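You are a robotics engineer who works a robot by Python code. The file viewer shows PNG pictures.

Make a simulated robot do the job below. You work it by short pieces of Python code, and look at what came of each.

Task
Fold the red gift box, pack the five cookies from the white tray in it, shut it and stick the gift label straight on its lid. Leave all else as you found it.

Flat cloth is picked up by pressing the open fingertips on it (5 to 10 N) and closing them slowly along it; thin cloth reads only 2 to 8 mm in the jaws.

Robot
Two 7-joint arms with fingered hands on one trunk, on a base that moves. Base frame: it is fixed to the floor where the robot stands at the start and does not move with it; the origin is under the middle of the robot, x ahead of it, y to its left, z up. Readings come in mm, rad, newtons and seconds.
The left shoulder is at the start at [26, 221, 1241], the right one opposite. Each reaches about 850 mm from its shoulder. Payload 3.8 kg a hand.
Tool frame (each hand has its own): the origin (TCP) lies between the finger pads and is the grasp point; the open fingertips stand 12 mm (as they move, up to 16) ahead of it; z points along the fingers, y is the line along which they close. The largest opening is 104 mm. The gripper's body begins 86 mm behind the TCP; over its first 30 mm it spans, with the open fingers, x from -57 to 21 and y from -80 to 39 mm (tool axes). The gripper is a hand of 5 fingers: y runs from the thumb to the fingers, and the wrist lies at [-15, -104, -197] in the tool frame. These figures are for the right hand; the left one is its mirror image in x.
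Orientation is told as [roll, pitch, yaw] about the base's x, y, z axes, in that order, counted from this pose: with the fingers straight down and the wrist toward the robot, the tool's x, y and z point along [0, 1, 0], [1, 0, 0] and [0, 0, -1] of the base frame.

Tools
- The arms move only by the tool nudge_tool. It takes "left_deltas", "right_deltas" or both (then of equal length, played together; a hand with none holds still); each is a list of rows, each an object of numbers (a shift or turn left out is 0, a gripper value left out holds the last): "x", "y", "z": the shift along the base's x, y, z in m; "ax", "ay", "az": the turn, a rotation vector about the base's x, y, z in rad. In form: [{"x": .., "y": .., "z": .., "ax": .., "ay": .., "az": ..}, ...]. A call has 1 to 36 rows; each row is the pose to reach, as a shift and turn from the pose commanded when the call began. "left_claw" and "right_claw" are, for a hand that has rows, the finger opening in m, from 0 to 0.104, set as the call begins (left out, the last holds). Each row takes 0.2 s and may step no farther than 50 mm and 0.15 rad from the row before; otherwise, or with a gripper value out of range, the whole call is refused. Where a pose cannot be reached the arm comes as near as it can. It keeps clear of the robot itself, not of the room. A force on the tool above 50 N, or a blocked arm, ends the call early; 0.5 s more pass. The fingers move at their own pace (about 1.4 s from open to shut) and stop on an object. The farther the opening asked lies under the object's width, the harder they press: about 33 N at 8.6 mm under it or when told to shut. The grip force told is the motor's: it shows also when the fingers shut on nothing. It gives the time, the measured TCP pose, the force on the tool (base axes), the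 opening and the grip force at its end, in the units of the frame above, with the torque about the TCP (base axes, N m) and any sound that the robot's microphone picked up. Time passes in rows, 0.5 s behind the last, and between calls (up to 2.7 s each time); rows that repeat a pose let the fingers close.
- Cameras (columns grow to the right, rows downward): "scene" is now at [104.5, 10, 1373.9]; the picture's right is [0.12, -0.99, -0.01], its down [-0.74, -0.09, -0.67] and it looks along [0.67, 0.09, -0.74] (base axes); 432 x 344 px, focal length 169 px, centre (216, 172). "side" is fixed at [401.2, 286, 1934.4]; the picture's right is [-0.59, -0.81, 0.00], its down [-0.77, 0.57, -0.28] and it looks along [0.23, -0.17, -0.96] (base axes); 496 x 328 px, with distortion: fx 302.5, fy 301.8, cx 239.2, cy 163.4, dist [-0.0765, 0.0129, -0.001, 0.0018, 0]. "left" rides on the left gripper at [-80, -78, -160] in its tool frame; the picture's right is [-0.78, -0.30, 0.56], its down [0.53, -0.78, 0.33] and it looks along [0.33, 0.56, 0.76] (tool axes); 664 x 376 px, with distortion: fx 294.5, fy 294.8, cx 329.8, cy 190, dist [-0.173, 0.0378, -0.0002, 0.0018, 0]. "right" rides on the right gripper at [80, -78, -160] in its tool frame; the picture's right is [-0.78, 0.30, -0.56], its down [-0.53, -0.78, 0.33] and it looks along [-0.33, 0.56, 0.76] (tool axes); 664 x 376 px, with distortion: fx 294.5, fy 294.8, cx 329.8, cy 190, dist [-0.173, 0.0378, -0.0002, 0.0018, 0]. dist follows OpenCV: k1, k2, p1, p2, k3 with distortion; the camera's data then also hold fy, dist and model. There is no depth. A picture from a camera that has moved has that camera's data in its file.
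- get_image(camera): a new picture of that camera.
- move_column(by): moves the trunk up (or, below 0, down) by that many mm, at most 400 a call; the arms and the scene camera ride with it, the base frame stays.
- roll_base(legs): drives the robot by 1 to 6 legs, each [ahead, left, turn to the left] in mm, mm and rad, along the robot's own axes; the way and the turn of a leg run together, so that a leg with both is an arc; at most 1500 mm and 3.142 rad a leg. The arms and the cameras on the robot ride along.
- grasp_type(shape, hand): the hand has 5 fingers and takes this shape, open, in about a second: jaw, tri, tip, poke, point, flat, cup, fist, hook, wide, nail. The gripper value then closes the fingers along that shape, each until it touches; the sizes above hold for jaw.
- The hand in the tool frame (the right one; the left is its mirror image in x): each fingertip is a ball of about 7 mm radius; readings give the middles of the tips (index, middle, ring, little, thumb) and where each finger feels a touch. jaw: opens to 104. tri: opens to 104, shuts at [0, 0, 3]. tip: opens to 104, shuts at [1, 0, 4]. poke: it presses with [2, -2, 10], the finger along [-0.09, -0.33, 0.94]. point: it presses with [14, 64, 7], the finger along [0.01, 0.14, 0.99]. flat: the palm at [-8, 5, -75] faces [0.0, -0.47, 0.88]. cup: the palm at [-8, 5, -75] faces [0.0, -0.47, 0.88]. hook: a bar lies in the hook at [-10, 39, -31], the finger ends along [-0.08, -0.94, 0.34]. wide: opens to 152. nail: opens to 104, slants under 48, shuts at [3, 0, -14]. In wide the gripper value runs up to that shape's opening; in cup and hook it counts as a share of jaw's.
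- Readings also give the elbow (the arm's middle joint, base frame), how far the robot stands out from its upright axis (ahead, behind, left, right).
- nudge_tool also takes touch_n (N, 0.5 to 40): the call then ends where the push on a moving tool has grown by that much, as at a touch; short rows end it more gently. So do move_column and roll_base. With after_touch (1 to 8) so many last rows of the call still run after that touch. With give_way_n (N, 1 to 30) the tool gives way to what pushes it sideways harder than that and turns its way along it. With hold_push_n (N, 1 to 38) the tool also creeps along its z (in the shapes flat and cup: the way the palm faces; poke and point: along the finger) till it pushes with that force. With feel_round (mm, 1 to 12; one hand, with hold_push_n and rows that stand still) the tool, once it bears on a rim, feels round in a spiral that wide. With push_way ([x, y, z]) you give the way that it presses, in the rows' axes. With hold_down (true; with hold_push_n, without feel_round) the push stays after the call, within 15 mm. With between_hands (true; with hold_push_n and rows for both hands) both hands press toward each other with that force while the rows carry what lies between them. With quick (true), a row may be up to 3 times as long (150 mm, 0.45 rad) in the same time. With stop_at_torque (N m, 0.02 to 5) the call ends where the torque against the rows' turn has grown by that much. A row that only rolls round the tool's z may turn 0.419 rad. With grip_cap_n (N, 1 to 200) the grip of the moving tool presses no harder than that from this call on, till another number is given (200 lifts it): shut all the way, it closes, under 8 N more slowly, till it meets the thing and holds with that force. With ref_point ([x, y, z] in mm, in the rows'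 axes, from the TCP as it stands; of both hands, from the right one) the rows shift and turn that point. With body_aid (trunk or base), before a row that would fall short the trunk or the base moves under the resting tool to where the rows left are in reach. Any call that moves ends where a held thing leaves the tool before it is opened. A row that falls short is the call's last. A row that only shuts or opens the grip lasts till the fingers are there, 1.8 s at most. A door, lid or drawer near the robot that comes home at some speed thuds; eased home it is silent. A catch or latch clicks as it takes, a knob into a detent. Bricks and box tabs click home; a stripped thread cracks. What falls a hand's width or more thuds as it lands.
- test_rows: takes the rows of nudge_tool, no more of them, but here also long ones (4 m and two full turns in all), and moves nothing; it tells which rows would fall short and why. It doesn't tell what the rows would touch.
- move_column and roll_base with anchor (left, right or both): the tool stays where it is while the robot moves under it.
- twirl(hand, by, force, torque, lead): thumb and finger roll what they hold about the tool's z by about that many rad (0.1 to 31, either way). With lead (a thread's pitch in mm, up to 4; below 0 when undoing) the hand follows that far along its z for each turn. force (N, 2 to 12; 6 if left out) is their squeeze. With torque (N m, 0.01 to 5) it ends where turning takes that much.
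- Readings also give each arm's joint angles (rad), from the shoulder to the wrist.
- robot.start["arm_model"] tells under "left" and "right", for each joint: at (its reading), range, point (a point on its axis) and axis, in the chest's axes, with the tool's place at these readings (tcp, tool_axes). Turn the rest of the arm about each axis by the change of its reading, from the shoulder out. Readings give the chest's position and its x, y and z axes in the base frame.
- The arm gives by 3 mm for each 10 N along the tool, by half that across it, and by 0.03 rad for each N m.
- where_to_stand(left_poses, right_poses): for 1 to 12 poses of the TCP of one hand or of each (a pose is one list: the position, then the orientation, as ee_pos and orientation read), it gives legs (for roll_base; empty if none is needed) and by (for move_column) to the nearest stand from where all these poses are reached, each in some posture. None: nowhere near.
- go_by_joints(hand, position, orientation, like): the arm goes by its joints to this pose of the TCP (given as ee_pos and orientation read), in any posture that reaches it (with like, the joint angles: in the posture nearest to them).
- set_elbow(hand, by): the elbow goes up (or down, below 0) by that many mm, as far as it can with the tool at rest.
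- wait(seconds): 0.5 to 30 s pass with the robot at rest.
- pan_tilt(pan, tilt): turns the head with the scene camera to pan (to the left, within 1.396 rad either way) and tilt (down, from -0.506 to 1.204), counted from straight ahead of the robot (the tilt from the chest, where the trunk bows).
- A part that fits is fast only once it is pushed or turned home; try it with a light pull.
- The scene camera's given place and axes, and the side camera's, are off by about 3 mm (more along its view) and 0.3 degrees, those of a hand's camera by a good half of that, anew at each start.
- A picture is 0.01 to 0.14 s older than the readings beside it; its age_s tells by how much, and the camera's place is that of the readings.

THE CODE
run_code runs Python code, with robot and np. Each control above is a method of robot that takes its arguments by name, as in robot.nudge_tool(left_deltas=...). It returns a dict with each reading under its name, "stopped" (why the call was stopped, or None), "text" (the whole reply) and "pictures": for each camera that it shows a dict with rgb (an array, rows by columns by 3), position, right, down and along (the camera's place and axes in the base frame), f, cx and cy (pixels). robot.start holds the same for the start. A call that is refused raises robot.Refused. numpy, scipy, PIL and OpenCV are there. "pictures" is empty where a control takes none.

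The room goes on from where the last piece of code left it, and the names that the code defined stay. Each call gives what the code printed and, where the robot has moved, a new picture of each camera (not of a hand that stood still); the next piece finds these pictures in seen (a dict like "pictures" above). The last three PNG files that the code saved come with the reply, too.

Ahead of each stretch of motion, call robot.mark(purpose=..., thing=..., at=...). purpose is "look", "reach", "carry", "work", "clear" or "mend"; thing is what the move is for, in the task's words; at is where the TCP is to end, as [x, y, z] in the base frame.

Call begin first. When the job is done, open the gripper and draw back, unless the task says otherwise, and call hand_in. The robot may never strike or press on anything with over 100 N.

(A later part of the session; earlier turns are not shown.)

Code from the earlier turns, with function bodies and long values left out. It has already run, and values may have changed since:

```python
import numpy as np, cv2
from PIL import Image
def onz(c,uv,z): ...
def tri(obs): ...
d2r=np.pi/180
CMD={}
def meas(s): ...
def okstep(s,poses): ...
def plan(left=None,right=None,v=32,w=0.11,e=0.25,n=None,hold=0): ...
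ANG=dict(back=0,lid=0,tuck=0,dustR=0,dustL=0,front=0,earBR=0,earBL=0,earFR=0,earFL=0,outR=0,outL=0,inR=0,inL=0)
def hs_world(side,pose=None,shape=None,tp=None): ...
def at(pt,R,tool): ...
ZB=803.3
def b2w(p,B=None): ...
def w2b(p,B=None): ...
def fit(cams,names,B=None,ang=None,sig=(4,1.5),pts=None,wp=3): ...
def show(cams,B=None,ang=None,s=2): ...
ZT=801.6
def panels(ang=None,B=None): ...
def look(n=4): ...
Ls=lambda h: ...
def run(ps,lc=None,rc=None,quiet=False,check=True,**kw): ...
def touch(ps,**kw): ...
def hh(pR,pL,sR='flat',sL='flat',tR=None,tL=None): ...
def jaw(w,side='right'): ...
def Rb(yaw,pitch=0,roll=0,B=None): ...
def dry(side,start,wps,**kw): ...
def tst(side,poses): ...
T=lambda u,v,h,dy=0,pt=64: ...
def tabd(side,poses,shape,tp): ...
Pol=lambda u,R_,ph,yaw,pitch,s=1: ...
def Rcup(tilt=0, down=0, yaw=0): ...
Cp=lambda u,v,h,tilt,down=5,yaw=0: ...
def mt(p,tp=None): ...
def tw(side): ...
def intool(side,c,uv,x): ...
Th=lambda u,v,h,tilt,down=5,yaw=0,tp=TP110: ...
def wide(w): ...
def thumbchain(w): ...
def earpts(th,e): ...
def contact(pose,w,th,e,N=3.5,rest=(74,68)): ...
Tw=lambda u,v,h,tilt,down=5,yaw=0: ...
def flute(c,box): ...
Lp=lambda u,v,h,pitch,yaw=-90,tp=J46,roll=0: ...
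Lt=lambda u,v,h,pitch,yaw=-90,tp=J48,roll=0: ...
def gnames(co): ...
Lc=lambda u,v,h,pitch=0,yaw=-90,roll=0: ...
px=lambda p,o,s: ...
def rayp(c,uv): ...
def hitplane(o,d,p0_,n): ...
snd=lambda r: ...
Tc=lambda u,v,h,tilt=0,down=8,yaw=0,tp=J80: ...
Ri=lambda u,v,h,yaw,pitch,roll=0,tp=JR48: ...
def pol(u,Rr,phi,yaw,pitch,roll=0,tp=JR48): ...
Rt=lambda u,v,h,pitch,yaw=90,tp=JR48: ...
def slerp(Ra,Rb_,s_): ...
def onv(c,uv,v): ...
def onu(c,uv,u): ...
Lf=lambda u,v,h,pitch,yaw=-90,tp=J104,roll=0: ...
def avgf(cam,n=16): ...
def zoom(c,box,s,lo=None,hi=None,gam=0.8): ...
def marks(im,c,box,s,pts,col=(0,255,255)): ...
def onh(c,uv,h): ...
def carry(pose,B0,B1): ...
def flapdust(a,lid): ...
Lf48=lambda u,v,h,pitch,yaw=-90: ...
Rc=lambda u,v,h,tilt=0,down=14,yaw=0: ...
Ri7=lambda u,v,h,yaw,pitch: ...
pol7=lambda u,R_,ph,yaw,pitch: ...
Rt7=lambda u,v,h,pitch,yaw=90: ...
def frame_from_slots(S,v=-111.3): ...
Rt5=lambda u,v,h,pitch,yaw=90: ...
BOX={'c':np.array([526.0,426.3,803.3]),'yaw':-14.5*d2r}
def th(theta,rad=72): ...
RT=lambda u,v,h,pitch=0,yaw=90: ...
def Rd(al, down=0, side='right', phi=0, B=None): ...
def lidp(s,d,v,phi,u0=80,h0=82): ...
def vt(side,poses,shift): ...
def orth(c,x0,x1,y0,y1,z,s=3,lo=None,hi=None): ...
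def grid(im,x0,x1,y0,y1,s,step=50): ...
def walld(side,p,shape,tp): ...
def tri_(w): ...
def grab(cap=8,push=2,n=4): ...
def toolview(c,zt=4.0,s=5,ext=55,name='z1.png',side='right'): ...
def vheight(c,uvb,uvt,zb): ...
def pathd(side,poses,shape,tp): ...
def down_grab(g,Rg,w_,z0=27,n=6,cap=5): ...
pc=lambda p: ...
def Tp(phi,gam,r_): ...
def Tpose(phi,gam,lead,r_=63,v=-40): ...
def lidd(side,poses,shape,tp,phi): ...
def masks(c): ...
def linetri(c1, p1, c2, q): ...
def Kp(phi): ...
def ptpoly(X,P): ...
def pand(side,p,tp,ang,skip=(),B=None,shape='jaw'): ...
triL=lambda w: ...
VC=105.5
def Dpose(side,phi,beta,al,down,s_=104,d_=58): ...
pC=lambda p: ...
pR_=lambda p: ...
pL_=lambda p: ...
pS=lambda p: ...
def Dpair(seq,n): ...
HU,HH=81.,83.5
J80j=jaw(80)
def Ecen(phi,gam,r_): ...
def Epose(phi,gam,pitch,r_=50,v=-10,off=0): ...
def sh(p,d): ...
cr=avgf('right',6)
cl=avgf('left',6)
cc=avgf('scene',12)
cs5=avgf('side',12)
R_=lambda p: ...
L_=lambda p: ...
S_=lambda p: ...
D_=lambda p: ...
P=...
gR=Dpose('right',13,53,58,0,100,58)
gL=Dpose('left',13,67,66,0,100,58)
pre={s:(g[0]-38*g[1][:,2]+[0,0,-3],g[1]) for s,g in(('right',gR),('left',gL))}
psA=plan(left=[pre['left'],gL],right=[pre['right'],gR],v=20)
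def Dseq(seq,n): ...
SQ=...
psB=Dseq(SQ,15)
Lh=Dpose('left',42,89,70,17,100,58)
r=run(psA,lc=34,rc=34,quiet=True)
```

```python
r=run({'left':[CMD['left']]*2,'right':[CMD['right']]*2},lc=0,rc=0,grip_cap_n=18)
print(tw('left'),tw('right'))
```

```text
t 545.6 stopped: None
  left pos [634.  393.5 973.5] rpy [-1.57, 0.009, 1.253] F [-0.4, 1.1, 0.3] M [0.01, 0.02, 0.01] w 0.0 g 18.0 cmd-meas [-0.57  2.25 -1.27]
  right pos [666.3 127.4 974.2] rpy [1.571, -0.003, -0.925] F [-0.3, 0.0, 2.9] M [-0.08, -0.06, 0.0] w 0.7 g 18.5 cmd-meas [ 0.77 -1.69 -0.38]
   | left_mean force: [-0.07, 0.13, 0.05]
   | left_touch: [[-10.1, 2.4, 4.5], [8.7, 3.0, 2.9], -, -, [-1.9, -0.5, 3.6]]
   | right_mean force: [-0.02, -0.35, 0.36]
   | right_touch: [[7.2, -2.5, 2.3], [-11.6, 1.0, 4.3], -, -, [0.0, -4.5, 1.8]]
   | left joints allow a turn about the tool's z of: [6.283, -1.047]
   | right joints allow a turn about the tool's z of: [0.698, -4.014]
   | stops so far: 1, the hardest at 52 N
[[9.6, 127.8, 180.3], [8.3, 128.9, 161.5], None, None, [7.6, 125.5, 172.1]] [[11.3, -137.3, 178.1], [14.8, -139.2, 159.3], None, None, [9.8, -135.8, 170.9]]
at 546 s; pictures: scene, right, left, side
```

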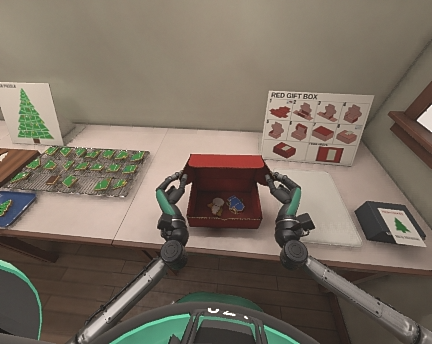

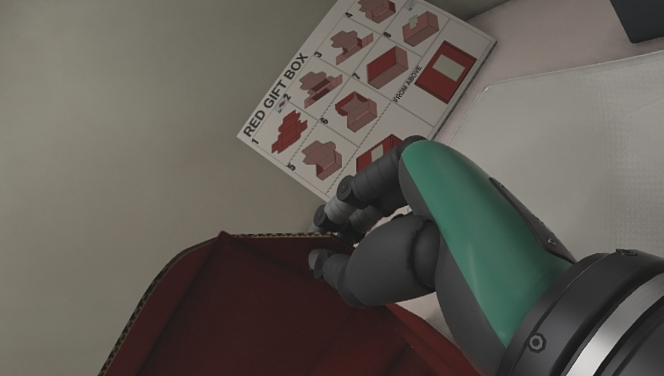

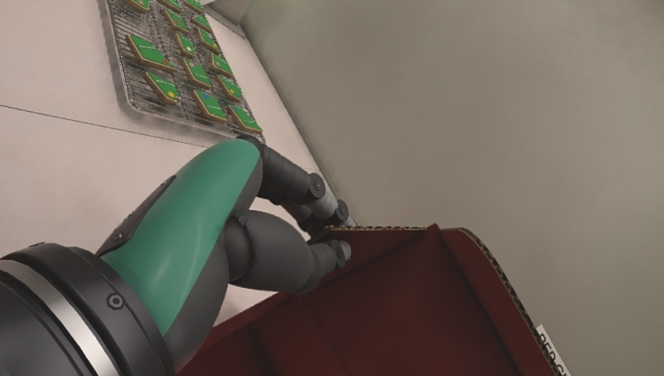

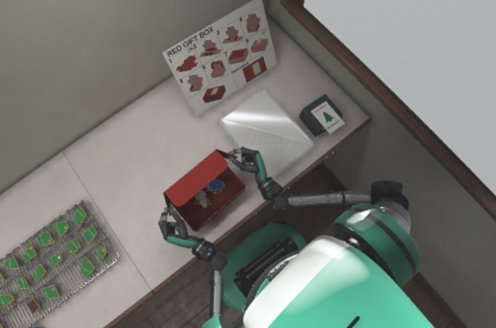

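```python
SQ=[(13,53,67,58,66,0),(10,76,82,67,70,0),(11,97,97,73,73,0),(22,97,97,72.5,72.5,6),(33,97,97,72,72,12),(42,91,91,70,70,18)]
psB=Dseq(SQ,15)
print(okstep('left',psB['left']),okstep('right',psB['right']))
robot.mark(purpose='work',thing='lid of the red gift box',at=psB['right'][-1][0].tolist())
print(touch(psB,touch_n=12));print(tw('left'),tw('right'))
C=look(6)
ang={'lid':42,'tuck':64,'dustR':91,'dustL':91}
B,a=fit([C['side'],C['scene']],['x','y','yaw','lid'],ang=ang)
show(C,B,a)
```

```text
True True
t 550.3 stopped: None
  right pos [620.6 158.1 926.3] rpy [1.269, -0.006, -1.145] F [-0.1, -3.8, 6.0] M [0.03, -0.22, -0.32] w 1.7 g 17.7 cmd-meas [ 0.55 -0.04 -2.85]
  left pos [599.6 370.3 927.2] rpy [-1.268, 0.004, 1.334] F [-1.4, 4.1, 0.9] M [-0.05, -0.22, 0.25] w 0.0 g 18.0 cmd-meas [ 0.92 -1.87 -3.75]
   | left_touch: [[-10.0, 4.2, 5.7], [5.3, 3.8, 8.7], -, -, [0.3, -1.7, -1.6]]
   | right_touch: [[9.0, 1.0, 3.7], [-6.0, 2.1, 9.6], -, -, [-0.5, -4.2, 0.2]]
   | left joints allow a turn about the tool's z of: [6.283, -0.698]
   | right joints allow a turn about the tool's z of: [1.222, -6.283]
   | stops so far: 1, the hardest at 52 N
False
[[-22.7, 108.9, 131.7], [-24.5, 109.0, 116.2], None, None, [-34.1, 106.6, 124.1]] [[-25.7, -104.5, 130.5], [-24.2, -105.3, 114.4], None, None, [-33.2, -101.6, 122.4]]
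{'x': 642.6, 'y': 269.4, 'yaw': 3.5, 'lid': 41.5}
at 550 s; pictures: scene, right, left, side, left_o.png, right_o.png, fixed_o.png
```

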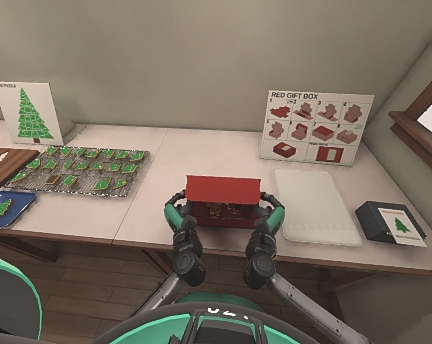

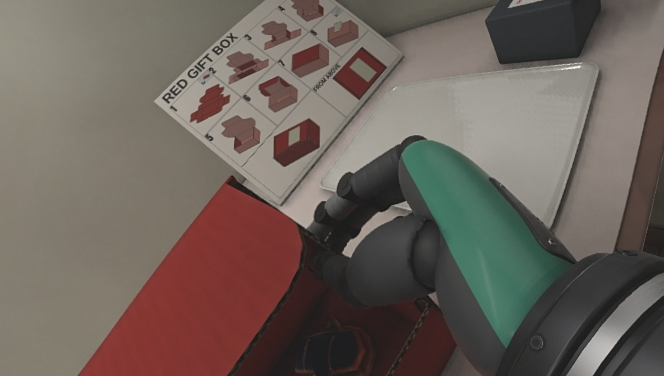

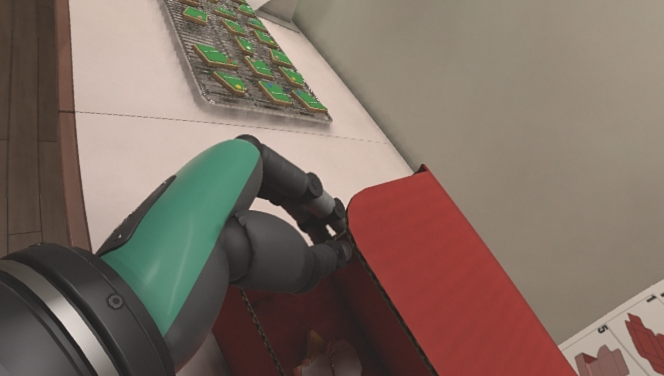

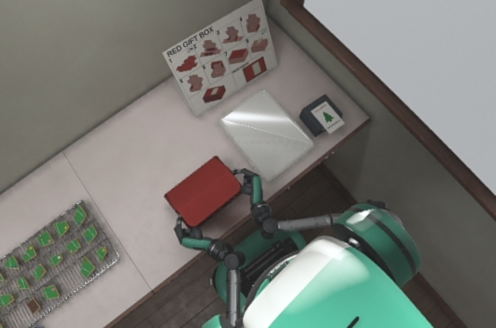

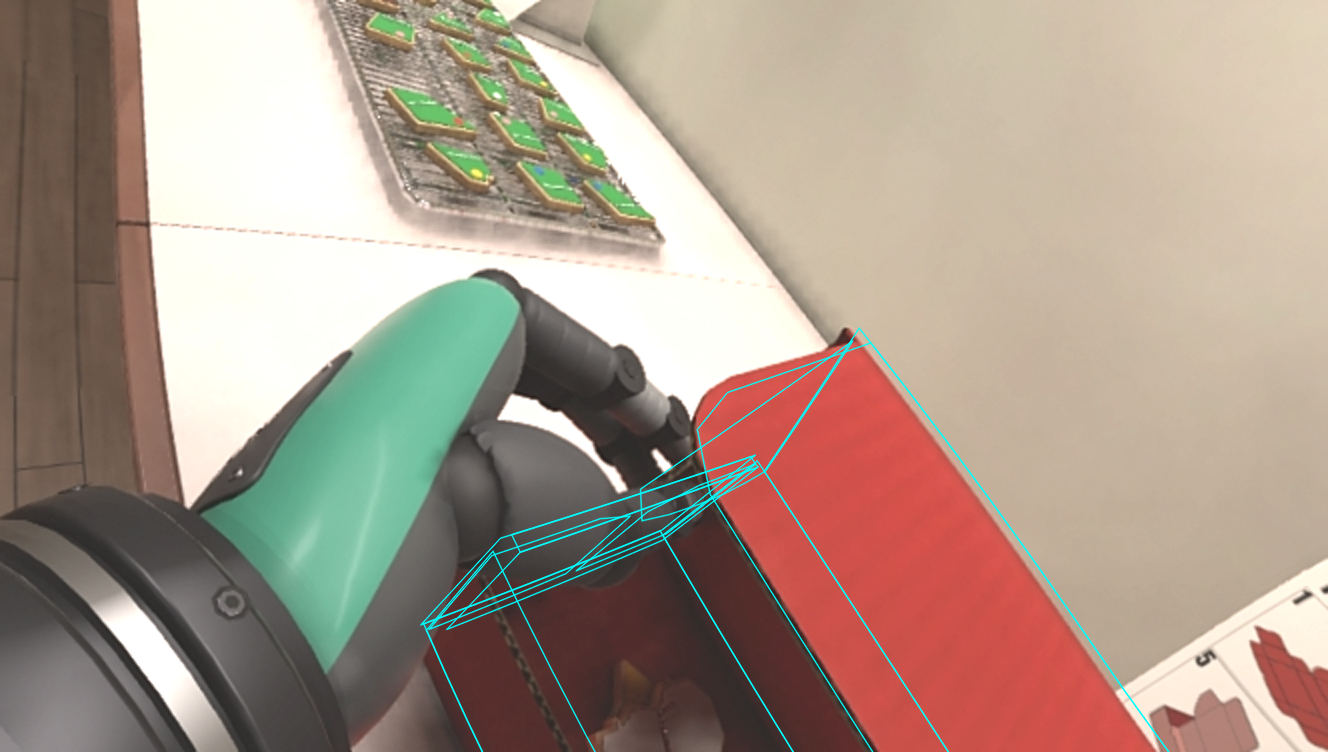

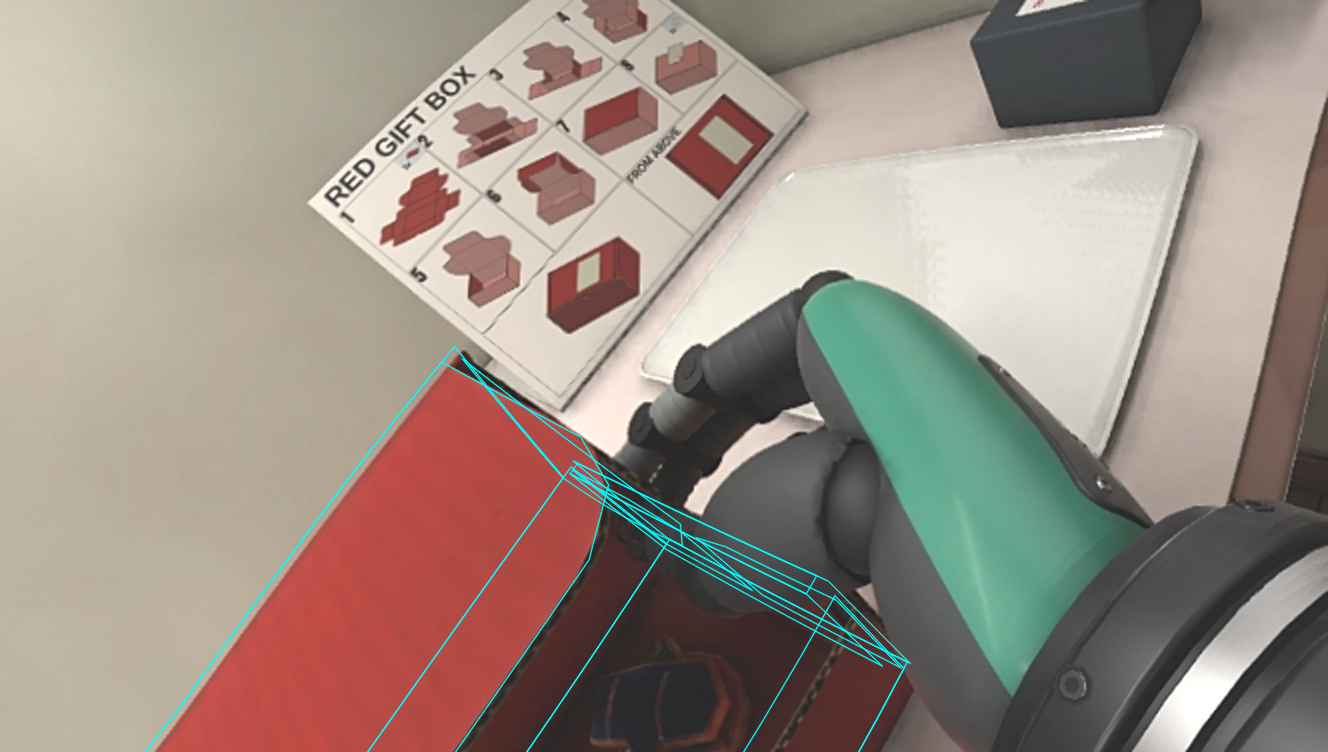

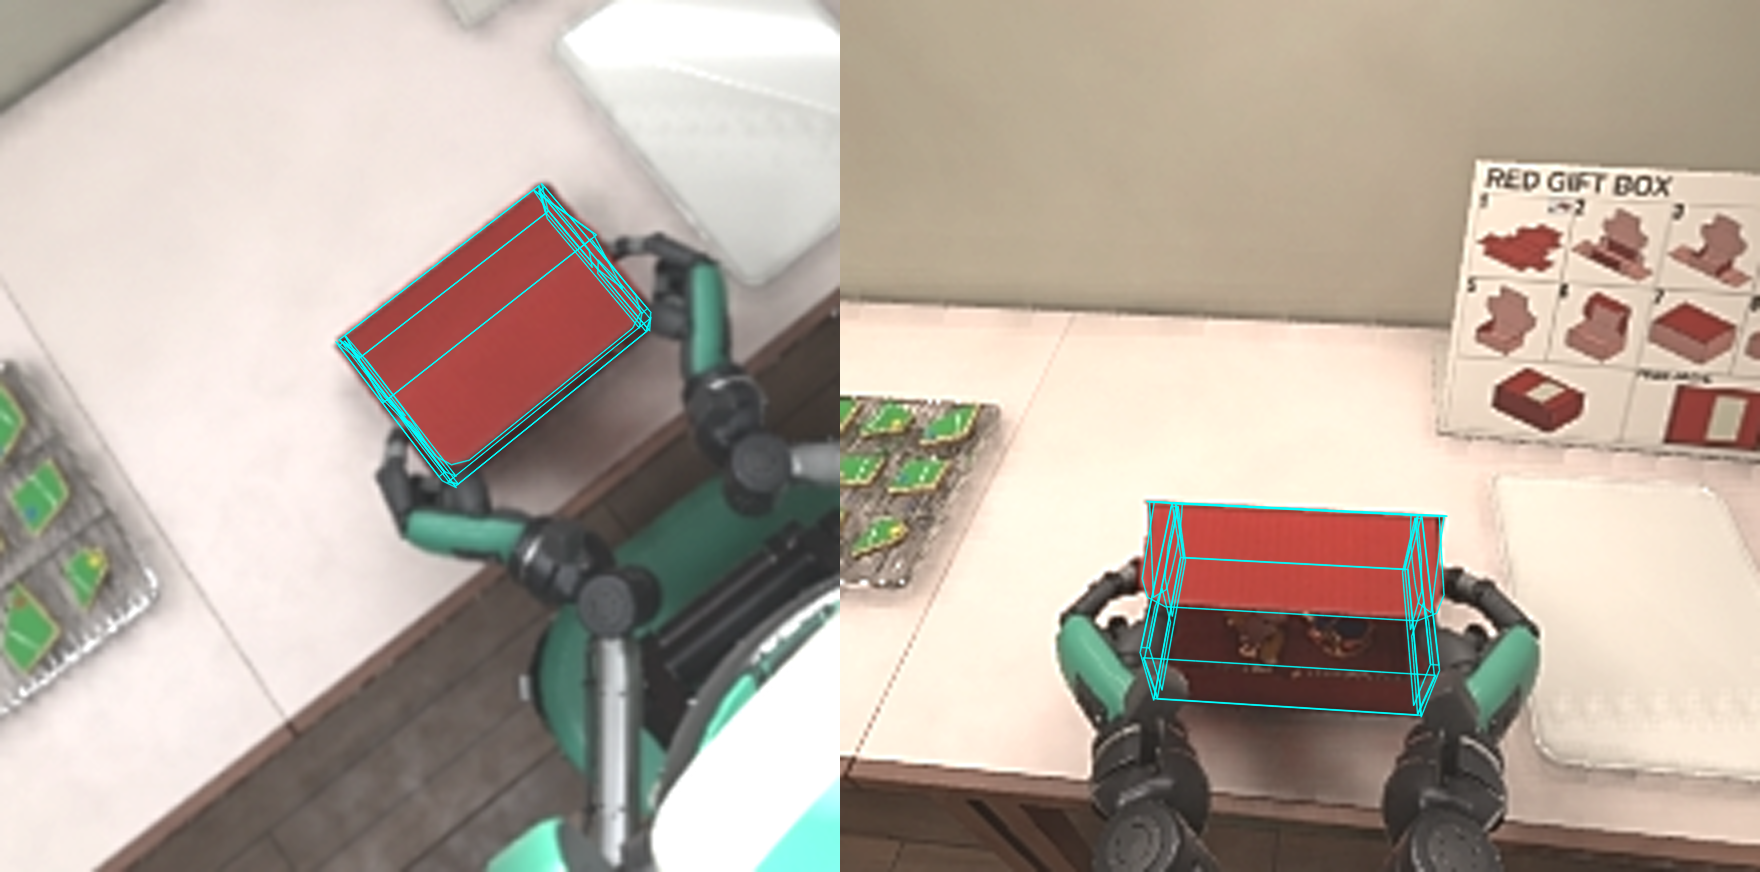

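```python
cr=avgf('right',10);cl=avgf('left',10);cc=avgf('scene',16);cs5=avgf('side',16)
Image.fromarray(zoom(cr,(210,160,470,376),5,lo=5,hi=80)).save('z1.png')
Image.fromarray(zoom(cl,(195,150,455,376),5,lo=5,hi=80)).save('z2.png')
Image.fromarray(np.concatenate([zoom(cc,(165,160,285,240),8,lo=20,hi=170),zoom(cs5,(155,150,255,230),8,lo=20,hi=170)],1)).save('z3.png')
```

```text
at 550 s; pictures: z1.png, z2.png, z3.png
```

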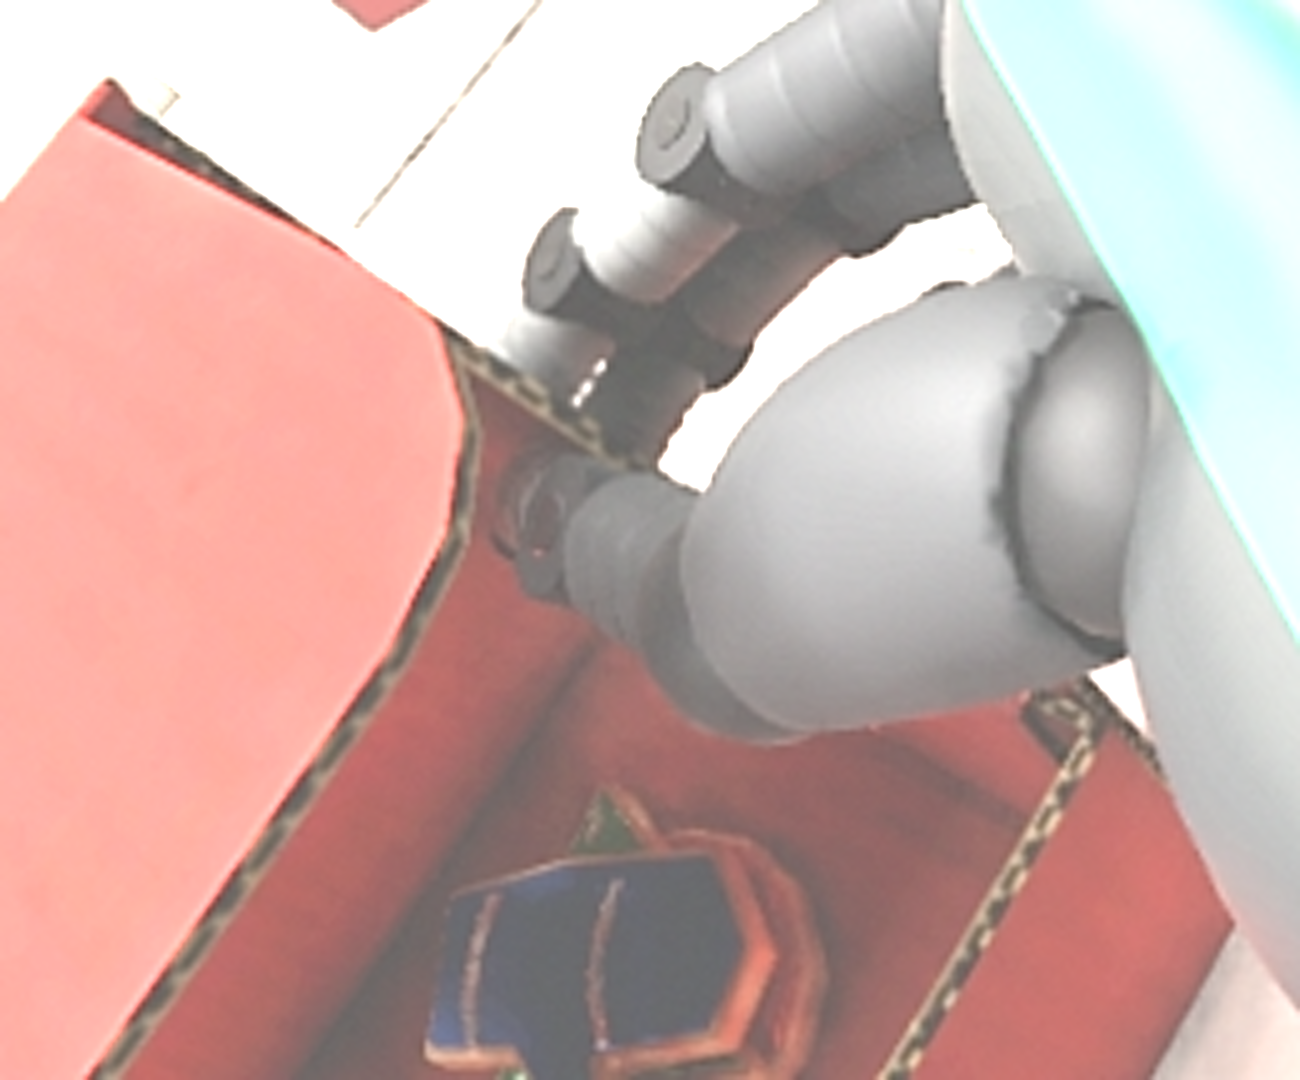

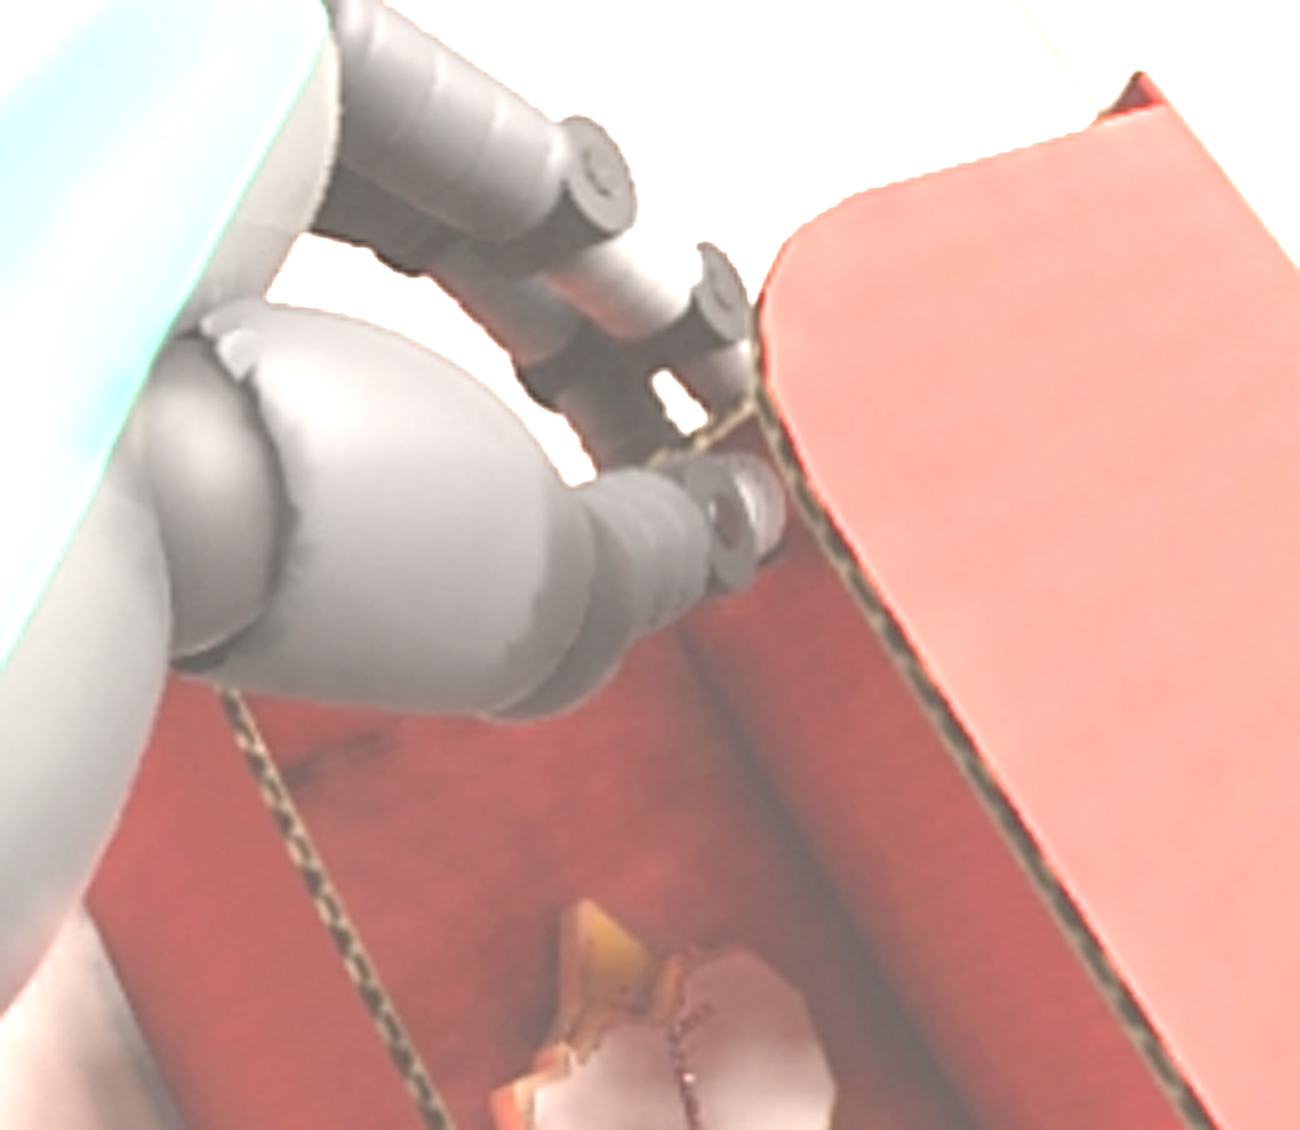

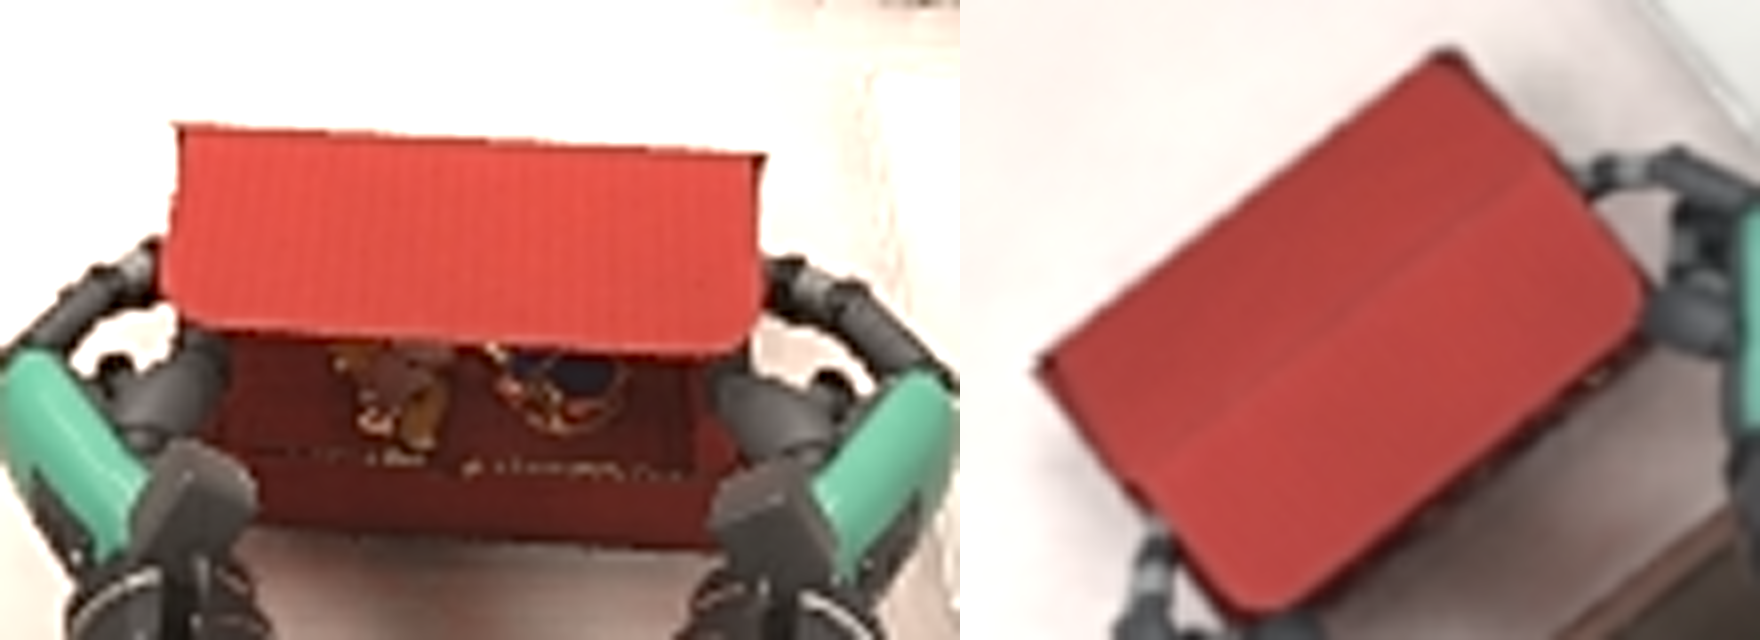

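```python
R_=lambda p:(cr,px(p,(210,160),5));L_=lambda p:(cl,px(p,(195,150),5));S_=lambda p:(cc,px(p,(165,160),8));D_=lambda p:(cs5,px((p[0]-960,p[1]),(155,150),8))
XR,e1=tri([R_((110,82)),S_((765,157))]);XL,e2=tri([L_((1141,74)),S_((177,124))])
print(XR,XL,e1,e2,np.linalg.norm(XR-XL),'yaw',np.degrees(np.arctan2(XR[0]-XL[0],XL[1]-XR[1])))
print(w2b(XR,B),w2b(XL,B))
# edges on known heights
for nm,c,pts,z in [('front top R',cr,[px(p,(210,160),5) for p in[(1085,745),(905,1070)]],ZB+84),('front top L',cl,[px(p,(195,150),5) for p in[(232,700),(435,1115)]],ZB+84),('front bottom S',cc,[px(p,(165,160),8) for p in[(270,524),(700,548)]],ZT),('front bottom R',cr,[px(p,(210,160),5) for p in[(1232,925),(1145,1075)]],ZT),('front bottom L',cl,[px(p,(195,150),5) for p in[(88,905),(185,1125)]],ZT)]:
    print(nm,[w2b(onz(c,p,z),B).round(1) for p in pts])
# tuck tip edge: intersect with planes
for c,o,pts in [(cr,(210,160),[(400,660),(110,1070)]),(cl,(195,150),[(850,570),(1200,1115)])]:
    print([ [w2b(onz(c,px(p,o,5),ZB+h),B).round(1).tolist() for h in(170,175,180)] for p in pts])
print([[w2b(onz(cc,px(p,(165,160),8),ZB+h),B).round(1).tolist() for h in(170,175,180)] for p in[(230,329),(700,356)]])
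```

```text
[631.17 161.37 998.35] [620.16 377.71 997.8 ] [array([-1.3,  2.3]), array([ 0.5, -0. ])] [array([1.5, 2. ]), array([-0.5,  0. ])] 216.61582834308166 yaw 2.914140118978952
[ -17.99 -107.11  195.05] [-15.79 109.49 194.5 ]
front top R [array([[ -91.8, -110.9,   84. ]]), array([[-92.4, -69.6,  84. ]])]
front top L [array([[-90.6, 106.7,  84. ]]), array([[-91. ,  52.8,  84. ]])]
front bottom S [array([[-77.7,  81. ,  -1.7]]), array([[ -76.3, -108.2,   -1.7]])]
front bottom R [array([[ -84.3, -108.7,   -1.7]]), array([[-83.3, -81.9,  -1.7]])]
front bottom L [array([[-83.1, 102.7,  -1.7]]), array([[-83.6,  64.3,  -1.7]])]
[[[[-84.9, -79.0, 170.0]], [[-91.0, -79.4, 175.0]], [[-97.1, -79.8, 180.0]]], [[[-84.3, -40.9, 170.0]], [[-90.4, -43.9, 175.0]], [[-96.6, -46.8, 180.0]]]]
[[[[-82.8, 77.9, 170.0]], [[-89.3, 77.2, 175.0]], [[-95.7, 76.6, 180.0]]], [[[-82.1, 26.3, 170.0]], [[-88.6, 29.0, 175.0]], [[-95.2, 31.6, 180.0]]]]
[[[[-86.4, 79.6, 170.0]], [[-89.6, 78.6, 175.0]], [[-92.7, 77.6, 180.0]]], [[[-86.7, -81.1, 170.0]], [[-89.9, -80.1, 175.0]], [[-93.0, -79.1, 180.0]]]]
at 550 s; pictures: none, as the robot has not moved
```

```python
BOX['c'][:2]=b2w([-1.0,1.2,0],B)[:2];BOX['yaw']=3.1*d2r
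ANG.update(lid=42,tuck=64,dustR=90,dustL=90)
print(BOX,w2b(XR),w2b(XL),Kp(41),Tp(41,64,77))
from scipy.optimize import brentq
def fing(p,ph,tp=None):
    t=mt(p,J80j if tp is None else tp);f=ph*d2r
    return (-(t[:3,0]-HU)*np.sin(f)+(t[:3,2]-HH)*np.cos(f)),((t[:3,0]-HU)*np.cos(f)+(t[:3,2]-HH)*np.sin(f))
def Epit(ph,ga,gap=0,r_=50): return brentq(lambda pi:fing(Epose(ph,ga,pi,r_),ph)[1].min()-8.7-gap,-40,45,xtol=0.05)
for ph,ga in [(41,64),(42,68),(44,80),(48,93),(53,103),(58,104),(63,104),(67,103)]:
    pi=Epit(ph,ga);p=Epose(ph,ga,pi)
    print(ph,ga,round(pi,1),w2b(p[0]).round(),'s',fing(p,ph)[0].round(),'tip',Tp(ph,ga,77).round(),tst('right',[p]),pand('right',p,J80j,{'lid':ph+1,'tuck':ga}),hh(p,CMD['left'],'jaw','jaw',J80j,triL(3))[0])
```

```text
{'c': array([641.53, 270.52, 803.3 ]), 'yaw': 0.054105206811824215} [ -16.24 -108.43  195.05] [-15.54 108.19 194.5 ] [-16.75 195.95] [-91.13 176.02]
41 64 -16.3 [-21. -10. 180.] s [98. 98. 99.] tip [-91. 176.] ('1', 'the arm would meet the', '18.0', '0.262') {'lid': (1, 24), 'tuck': (-3, 69)} 94
42 68 -13.9 [-22. -10. 176.] s [97. 96. 98.] tip [-91. 168.] ('1', 'the arm would meet the', '12.0', '0.175') {'lid': (1, 24), 'tuck': (-3, 69)} 91
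44 80 -8.5 [-21. -10. 165.] s [90. 90. 91.] tip [-86. 148.] ok {'lid': (1, 24), 'tuck': (-4, 69)} 85
48 93 -2.5 [-20. -10. 150.] s [81. 81. 82.] tip [-78. 123.] ok {'lid': (1, 24), 'tuck': (-4, 69)} 65
53 103 2.7 [-18. -10. 136.] s [73. 72. 74.] tip [-69. 103.] ok {'lid': (1, 24), 'tuck': (-4, 69)} 41
58 104 7.7 [-22. -10. 126.] s [72. 71. 73.] tip [-69.  89.] ok {'lid': (0, 24), 'tuck': (-4, 69)} 18
63 104 12.7 [-25. -10. 117.] s [72. 71. 73.] tip [-69.  76.] ok {'lid': (0, 24), 'tuck': (-4, 69), 'front': (15, 69)} -3
67 103 16.7 [-28. -10. 110.] s [73. 72. 74.] tip [-70.  66.] ok {'lid': (0, 24), 'tuck': (-4, 69), 'front': (5, 69)} -17
at 550 s; pictures: scene, side
```

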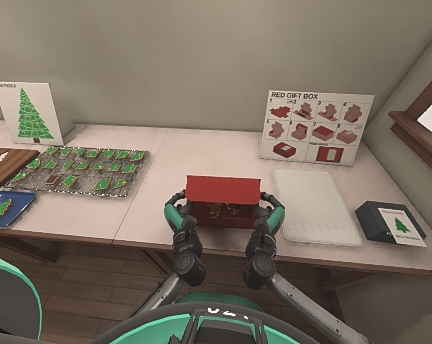

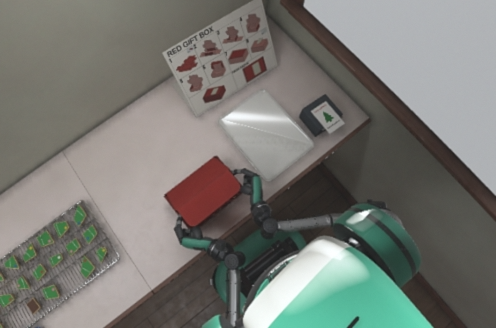

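```python
def Ep(phi,gam,pitch,w,r_=50,v=-10,off=0):
    s_=(phi+gam)*d2r;c=Ecen(phi,gam,r_)+off*np.array([np.cos(s_),np.sin(s_)])
    return at(b2w([c[0],v,c[1]]),Rb(0,pitch),jaw(w)[4])
def Epw(ph,ga,w,gap=0,r_=50):
    return brentq(lambda pi:fing(Ep(ph,ga,pi,w,r_),ph,jaw(w))[1].min()-8.7-gap,-40,60,xtol=0.05)
for w,r_ in((58,50),(52,44),(64,50)):
  print('w',w,'r',r_)
  for ph,ga in [(41,64),(42,68),(44,80),(48,93),(53,103),(58,104),(63,104),(67,103),(70,100)]:
    pi=Epw(ph,ga,w,r_=r_);p=Ep(ph,ga,pi,w,r_)
    X,rr=hs_world('right',p,'jaw',jaw(w));pl=panels({**ANG,'lid':ph+1,'tuck':ga});d=ptpoly(X,pl['tuck'])-rr-1.4;o=np.argsort(d)[:4]
    print(ph,ga,round(pi,1),w2b(p[0]).round(),'s',fing(p,ph,jaw(w))[0].round(),tst('right',[p]),pand('right',p,jaw(w),{'lid':ph+1,'tuck':ga},('tuck',)),[(int(i),round(d[i])) for i in o])
print(np.round(hs_world('right',(np.zeros(3),np.eye(3)),'jaw',jaw(58))[0][58:72]),hs_world('right',(np.zeros(3),np.eye(3)),'jaw',jaw(58))[1][58:72])
```

```text
w 58 r 50
41 64 -4.7 [-30. -10. 191.] s [126. 125. 128.] ok {'lid': (1, 24)} [(69, -3), (68, 4), (67, 12), (66, 19)]
42 68 -1.6 [-32. -10. 187.] s [125. 124. 126.] ok {'lid': (1, 24)} [(69, -3), (68, 4), (67, 11), (66, 18)]
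44 80 5.8 [-32. -10. 176.] s [120. 120. 122.] ok {'lid': (1, 24)} [(69, -4), (68, 3), (67, 10), (66, 17)]
48 93 13.2 [-32. -10. 161.] s [113. 112. 115.] ok {'lid': (1, 24)} [(69, -4), (68, 2), (67, 8), (66, 14)]
53 103 18.6 [-32. -10. 145.] s [104. 104. 106.] ok {'lid': (1, 24)} [(69, -4), (68, 1), (67, 6), (66, 11)]
58 104 23.6 [-36. -10. 135.] s [103. 103. 105.] ok {'lid': (0, 24)} [(69, -4), (68, 1), (67, 6), (66, 11)]
63 104 28.5 [-40. -10. 124.] s [103. 103. 105.] ok {'lid': (0, 24), 'front': (15, 69)} [(69, -4), (68, 1), (67, 6), (66, 11)]
67 103 32.6 [-44. -10. 116.] s [104. 104. 106.] ok {'lid': (0, 24), 'front': (5, 69)} [(69, -4), (68, 1), (67, 6), (66, 11)]
70 100 35.7 [-48. -10. 110.] s [107. 106. 109.] ok {'lid': (0, 24), 'front': (-2, 69)} [(69, -4), (68, 1), (67, 7), (66, 12)]
w 52 r 44
41 64 -6.1 [-27. -10. 192.] s [126. 126. 128.] ok {'lid': (1, 24)} [(69, -3), (68, 4), (67, 12), (66, 19)]
42 68 -3.1 [-29. -10. 188.] s [125. 125. 127.] ok {'lid': (1, 24)} [(69, -3), (68, 4), (67, 11), (66, 18)]
44 80 4.2 [-30. -10. 178.] s [122. 121. 124.] ok {'lid': (1, 24)} [(69, -4), (68, 3), (67, 10), (66, 17)]
48 93 11.7 [-31. -10. 164.] s [115. 115. 117.] ok {'lid': (1, 24)} [(69, -4), (68, 2), (67, 8), (66, 14)]
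53 103 17.3 [-32. -10. 149.] s [108. 107. 110.] ok {'lid': (1, 24)} [(69, -4), (68, 1), (67, 6), (66, 12)]
58 104 22.3 [-37. -10. 139.] s [107. 106. 109.] ok {'lid': (0, 24)} [(69, -4), (68, 1), (67, 6), (66, 11)]
63 104 27.2 [-41. -10. 128.] s [107. 106. 109.] ok {'lid': (0, 24), 'front': (20, 69)} [(69, -4), (68, 1), (67, 6), (66, 11)]
67 103 31.3 [-45. -10. 120.] s [108. 107. 110.] ok {'lid': (0, 24), 'front': (10, 69)} [(69, -4), (68, 1), (67, 6), (66, 12)]
70 100 34.3 [-49. -10. 114.] s [110. 110. 112.] ok {'lid': (0, 24), 'front': (3, 69)} [(69, -4), (68, 1), (67, 7), (66, 12)]
w 64 r 50
41 64 -8.7 [-27. -10. 188.] s [118. 117. 119.] ok {'lid': (1, 24)} [(69, -3), (68, 4), (67, 11), (66, 18)]
42 68 -5.9 [-29. -10. 184.] s [117. 116. 118.] ok {'lid': (1, 24)} [(69, -3), (68, 4), (67, 10), (66, 17)]
44 80 0.7 [-29. -10. 173.] s [111. 111. 113.] ok {'lid': (1, 24)} [(69, -4), (68, 3), (67, 9), (66, 15)]
48 93 7.5 [-29. -10. 157.] s [103. 103. 105.] ok {'lid': (1, 24)} [(69, -4), (68, 1), (67, 7), (66, 12)]
53 103 12.9 [-28. -10. 142.] s [95. 94. 96.] ok {'lid': (1, 24)} [(69, -4), (68, 0), (67, 5), (66, 9)]
58 104 17.8 [-32. -10. 132.] s [94. 93. 96.] ok {'lid': (0, 24)} [(69, -4), (68, 0), (67, 4), (66, 8)]
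63 104 22.8 [-36. -10. 122.] s [94. 93. 96.] ok {'lid': (0, 24), 'front': (15, 69)} [(69, -4), (68, 0), (67, 4), (66, 8)]
67 103 26.9 [-39. -10. 114.] s [95. 94. 96.] ok {'lid': (0, 24), 'front': (5, 69)} [(69, -4), (68, 0), (67, 5), (66, 9)]
70 100 29.9 [-43. -10. 109.] s [97. 97. 99.] ok {'lid': (0, 24), 'front': (-2, 69)} [(69, -4), (68, 1), (67, 5), (66, 10)]
[[ -37.  -21. -105.]
 [ -34.  -32. -114.]
 [   6.  -28.  -92.]
 [   5.  -32.  -75.]
 [   4.  -35.  -57.]
 [   3.  -39.  -40.]
 [   3.  -39.  -40.]
 [   2.  -39.  -32.]
 [   2.  -38.  -23.]
 [   1.  -38.  -15.]
 [   1.  -37.   -6.]
 [   0.  -37.    2.]
 [ -15.  -56. -133.]
 [ -15.  -72. -154.]] [20.75 22.   20.   17.33 14.67 12.   12.   11.1  10.2   9.3   8.4   7.5  33.   36.  ]
at 550 s; pictures: scene, side
```

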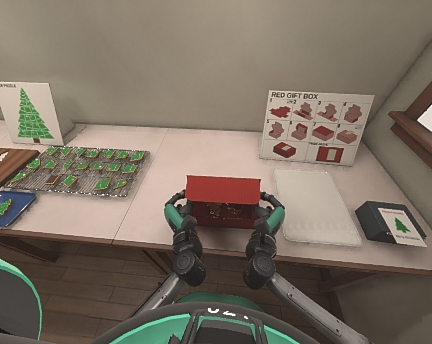

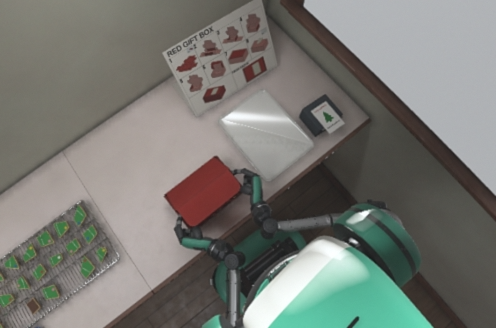

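```python
WE=58;RE=48
def EE(ph,ga,gap=0,v=-10): return Ep(ph,ga,Epw(ph,ga,WE,gap,RE),WE,RE,v)
E0=EE(41.2,65);Epre=(E0[0]+[0,0,26],E0[1])
c0=CMD['right']
rel=[sh(c0,d) for d in [(0,-2,2),(0,-5,4),(-3,-7,5),(-14,-8,5),(-32,-12,6)]]
w1=(b2w([-88,-140,140]),slerp(c0[1],Epre[1],0.06))
w2=(b2w([-85,-150,200]),slerp(c0[1],Epre[1],0.4))
w3=(b2w([-50,-85,238]),slerp(c0[1],Epre[1],0.78))
pp=rel+dry('right',rel[-1],[w1,w2,w3,Epre],v=30,w=0.12,e=0.15)
print(len(pp),okstep('right',pp),tst('right',pp))
for i,p in enumerate(pp): print(w2b(p[0]).round(),pand('right',p,tri_(30 if i>1 else 12),{'lid':42}),hh(p,CMD['left'],'jaw','jaw',tri_(30),triL(3))[0])
```

```text
22 True ('10, 11, 12, 13, 14, 15, 16, 17, 18, 19, 20, 21, 22', 'joint 4 at its end (1 ', '16.0', '0.122')
[ -26. -113.  122.] {'tuck': (17, 61), 'dustR': (-5, 66), 'front': (18, 54), 'outR': (16, 53), 'inR': (21, 24)} 65
[ -26. -116.  124.] {'tuck': (17, 61), 'dustR': (-7, 67), 'front': (21, 54), 'outR': (20, 53), 'inR': (24, 24)} 68
[ -29. -118.  125.] {'tuck': (18, 61), 'dustR': (-2, 67), 'front': (24, 54), 'outR': (22, 53)} 70
[ -40. -119.  125.] {'tuck': (22, 62), 'dustR': (0, 68)} 71
[ -58. -123.  126.] {'dustR': (4, 69)} 77
[ -72. -130.  131.] {'dustR': (16, 69)} 91
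[ -87. -139.  139.] {} 110
[ -88. -143.  150.] {} 128
[ -88. -146.  163.] {} 144
[ -87. -148.  176.] {} 150
[ -86. -149.  188.] {} 156
[ -85. -150.  198.] {} 161
[ -83. -148.  207.] {} 164
[ -78. -141.  216.] {} 162
[ -71. -129.  225.] {} 158
[ -64. -115.  232.] {} 154
[-56. -99. 237.] {} 149
[-49. -83. 238.] {} 142
[-43. -63. 235.] {'lid': (23, 24), 'tuck': (23, 24)} 132
[-36. -40. 227.] {'lid': (15, 24), 'tuck': (15, 24)} 121
[-32. -22. 220.] {'lid': (10, 24), 'tuck': (10, 24)} 115
[-29. -10. 215.] {'lid': (8, 24), 'tuck': (8, 24)} 110
at 550 s; pictures: scene, side
```

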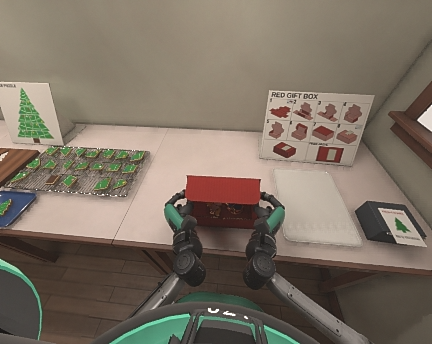

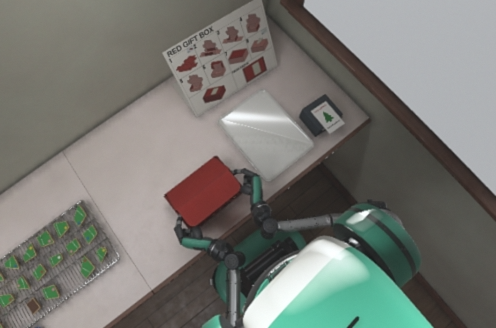

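```python
rel=[sh(c0,d) for d in [(0,0,2),(-1,-1,4),(-6,-2,5),(-20,-3,5),(-38,-7,6)]]
w1=(b2w([-72,-150,136]),slerp(c0[1],Epre[1],0.04))
w2=(b2w([-35,-170,180]),slerp(c0[1],Epre[1],0.3))
w3=(b2w([-20,-130,232]),slerp(c0[1],Epre[1],0.62))
w4=(b2w([-25,-65,236]),slerp(c0[1],Epre[1],0.87))
pp=rel+dry('right',rel[-1],[w1,w2,w3,w4,Epre],v=30,w=0.125,e=0.15)
print(len(pp),okstep('right',pp),tst('right',pp))
for i,p in enumerate(pp):
    wr=p[0]+p[1]@[-15,-104,-197]
    print(w2b(p[0]).round(),round(np.linalg.norm(wr-[231,15,1241])),pand('right',p,tri_(32 if i>1 else 14),{'lid':42,'dustR':89}),hh(p,CMD['left'],'jaw','jaw',tri_(30),triL(3))[0])
```

```text
22 True ('11, 12, 13, 14, 15, 16, 17, 18, 19, 20, 21', 'joint 4 at its end (1 ', '4.0', '0.035')
[ -26. -111.  122.] 354 {'tuck': (16, 61), 'dustR': (-1, 66), 'front': (17, 54), 'outR': (15, 53), 'inR': (21, 53)} 63
[ -27. -112.  124.] 352 {'tuck': (16, 61), 'dustR': (-1, 66), 'front': (19, 54), 'outR': (17, 53), 'inR': (23, 53)} 64
[ -32. -113.  125.] 348 {'tuck': (17, 61), 'dustR': (5, 67), 'front': (22, 53), 'outR': (20, 53)} 65
[ -46. -114.  125.] 341 {'tuck': (22, 62), 'dustR': (8, 68)} 67
[ -64. -118.  126.] 331 {'dustR': (13, 69)} 73
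[ -68. -132.  129.] 318 {'dustR': (13, 69)} 91
[ -72. -149.  136.] 301 {'dustR': (24, 69)} 113
[ -67. -158.  146.] 281 {} 135
[ -55. -165.  158.] 266 {} 155
[ -42. -169.  170.] 257 {} 165
[ -34. -170.  182.] 249 {} 173
[ -30. -166.  195.] 244 {} 177
[ -26. -158.  210.] 243 {} 179
[ -23. -148.  222.] 248 {} 179
[ -20. -135.  230.] 257 {} 177
[ -20. -123.  233.] 270 {} 171
[ -21. -107.  235.] 284 {} 162
[-23. -88. 236.] 301 {} 152
[-25. -66. 236.] 321 {} 143
[-27. -43. 231.] 344 {'lid': (22, 24), 'tuck': (22, 24)} 131
[-28. -23. 221.] 363 {'lid': (14, 24), 'tuck': (14, 24)} 119
[-29. -10. 215.] 375 {'lid': (9, 24), 'tuck': (9, 24)} 110
at 550 s; pictures: scene, side
```

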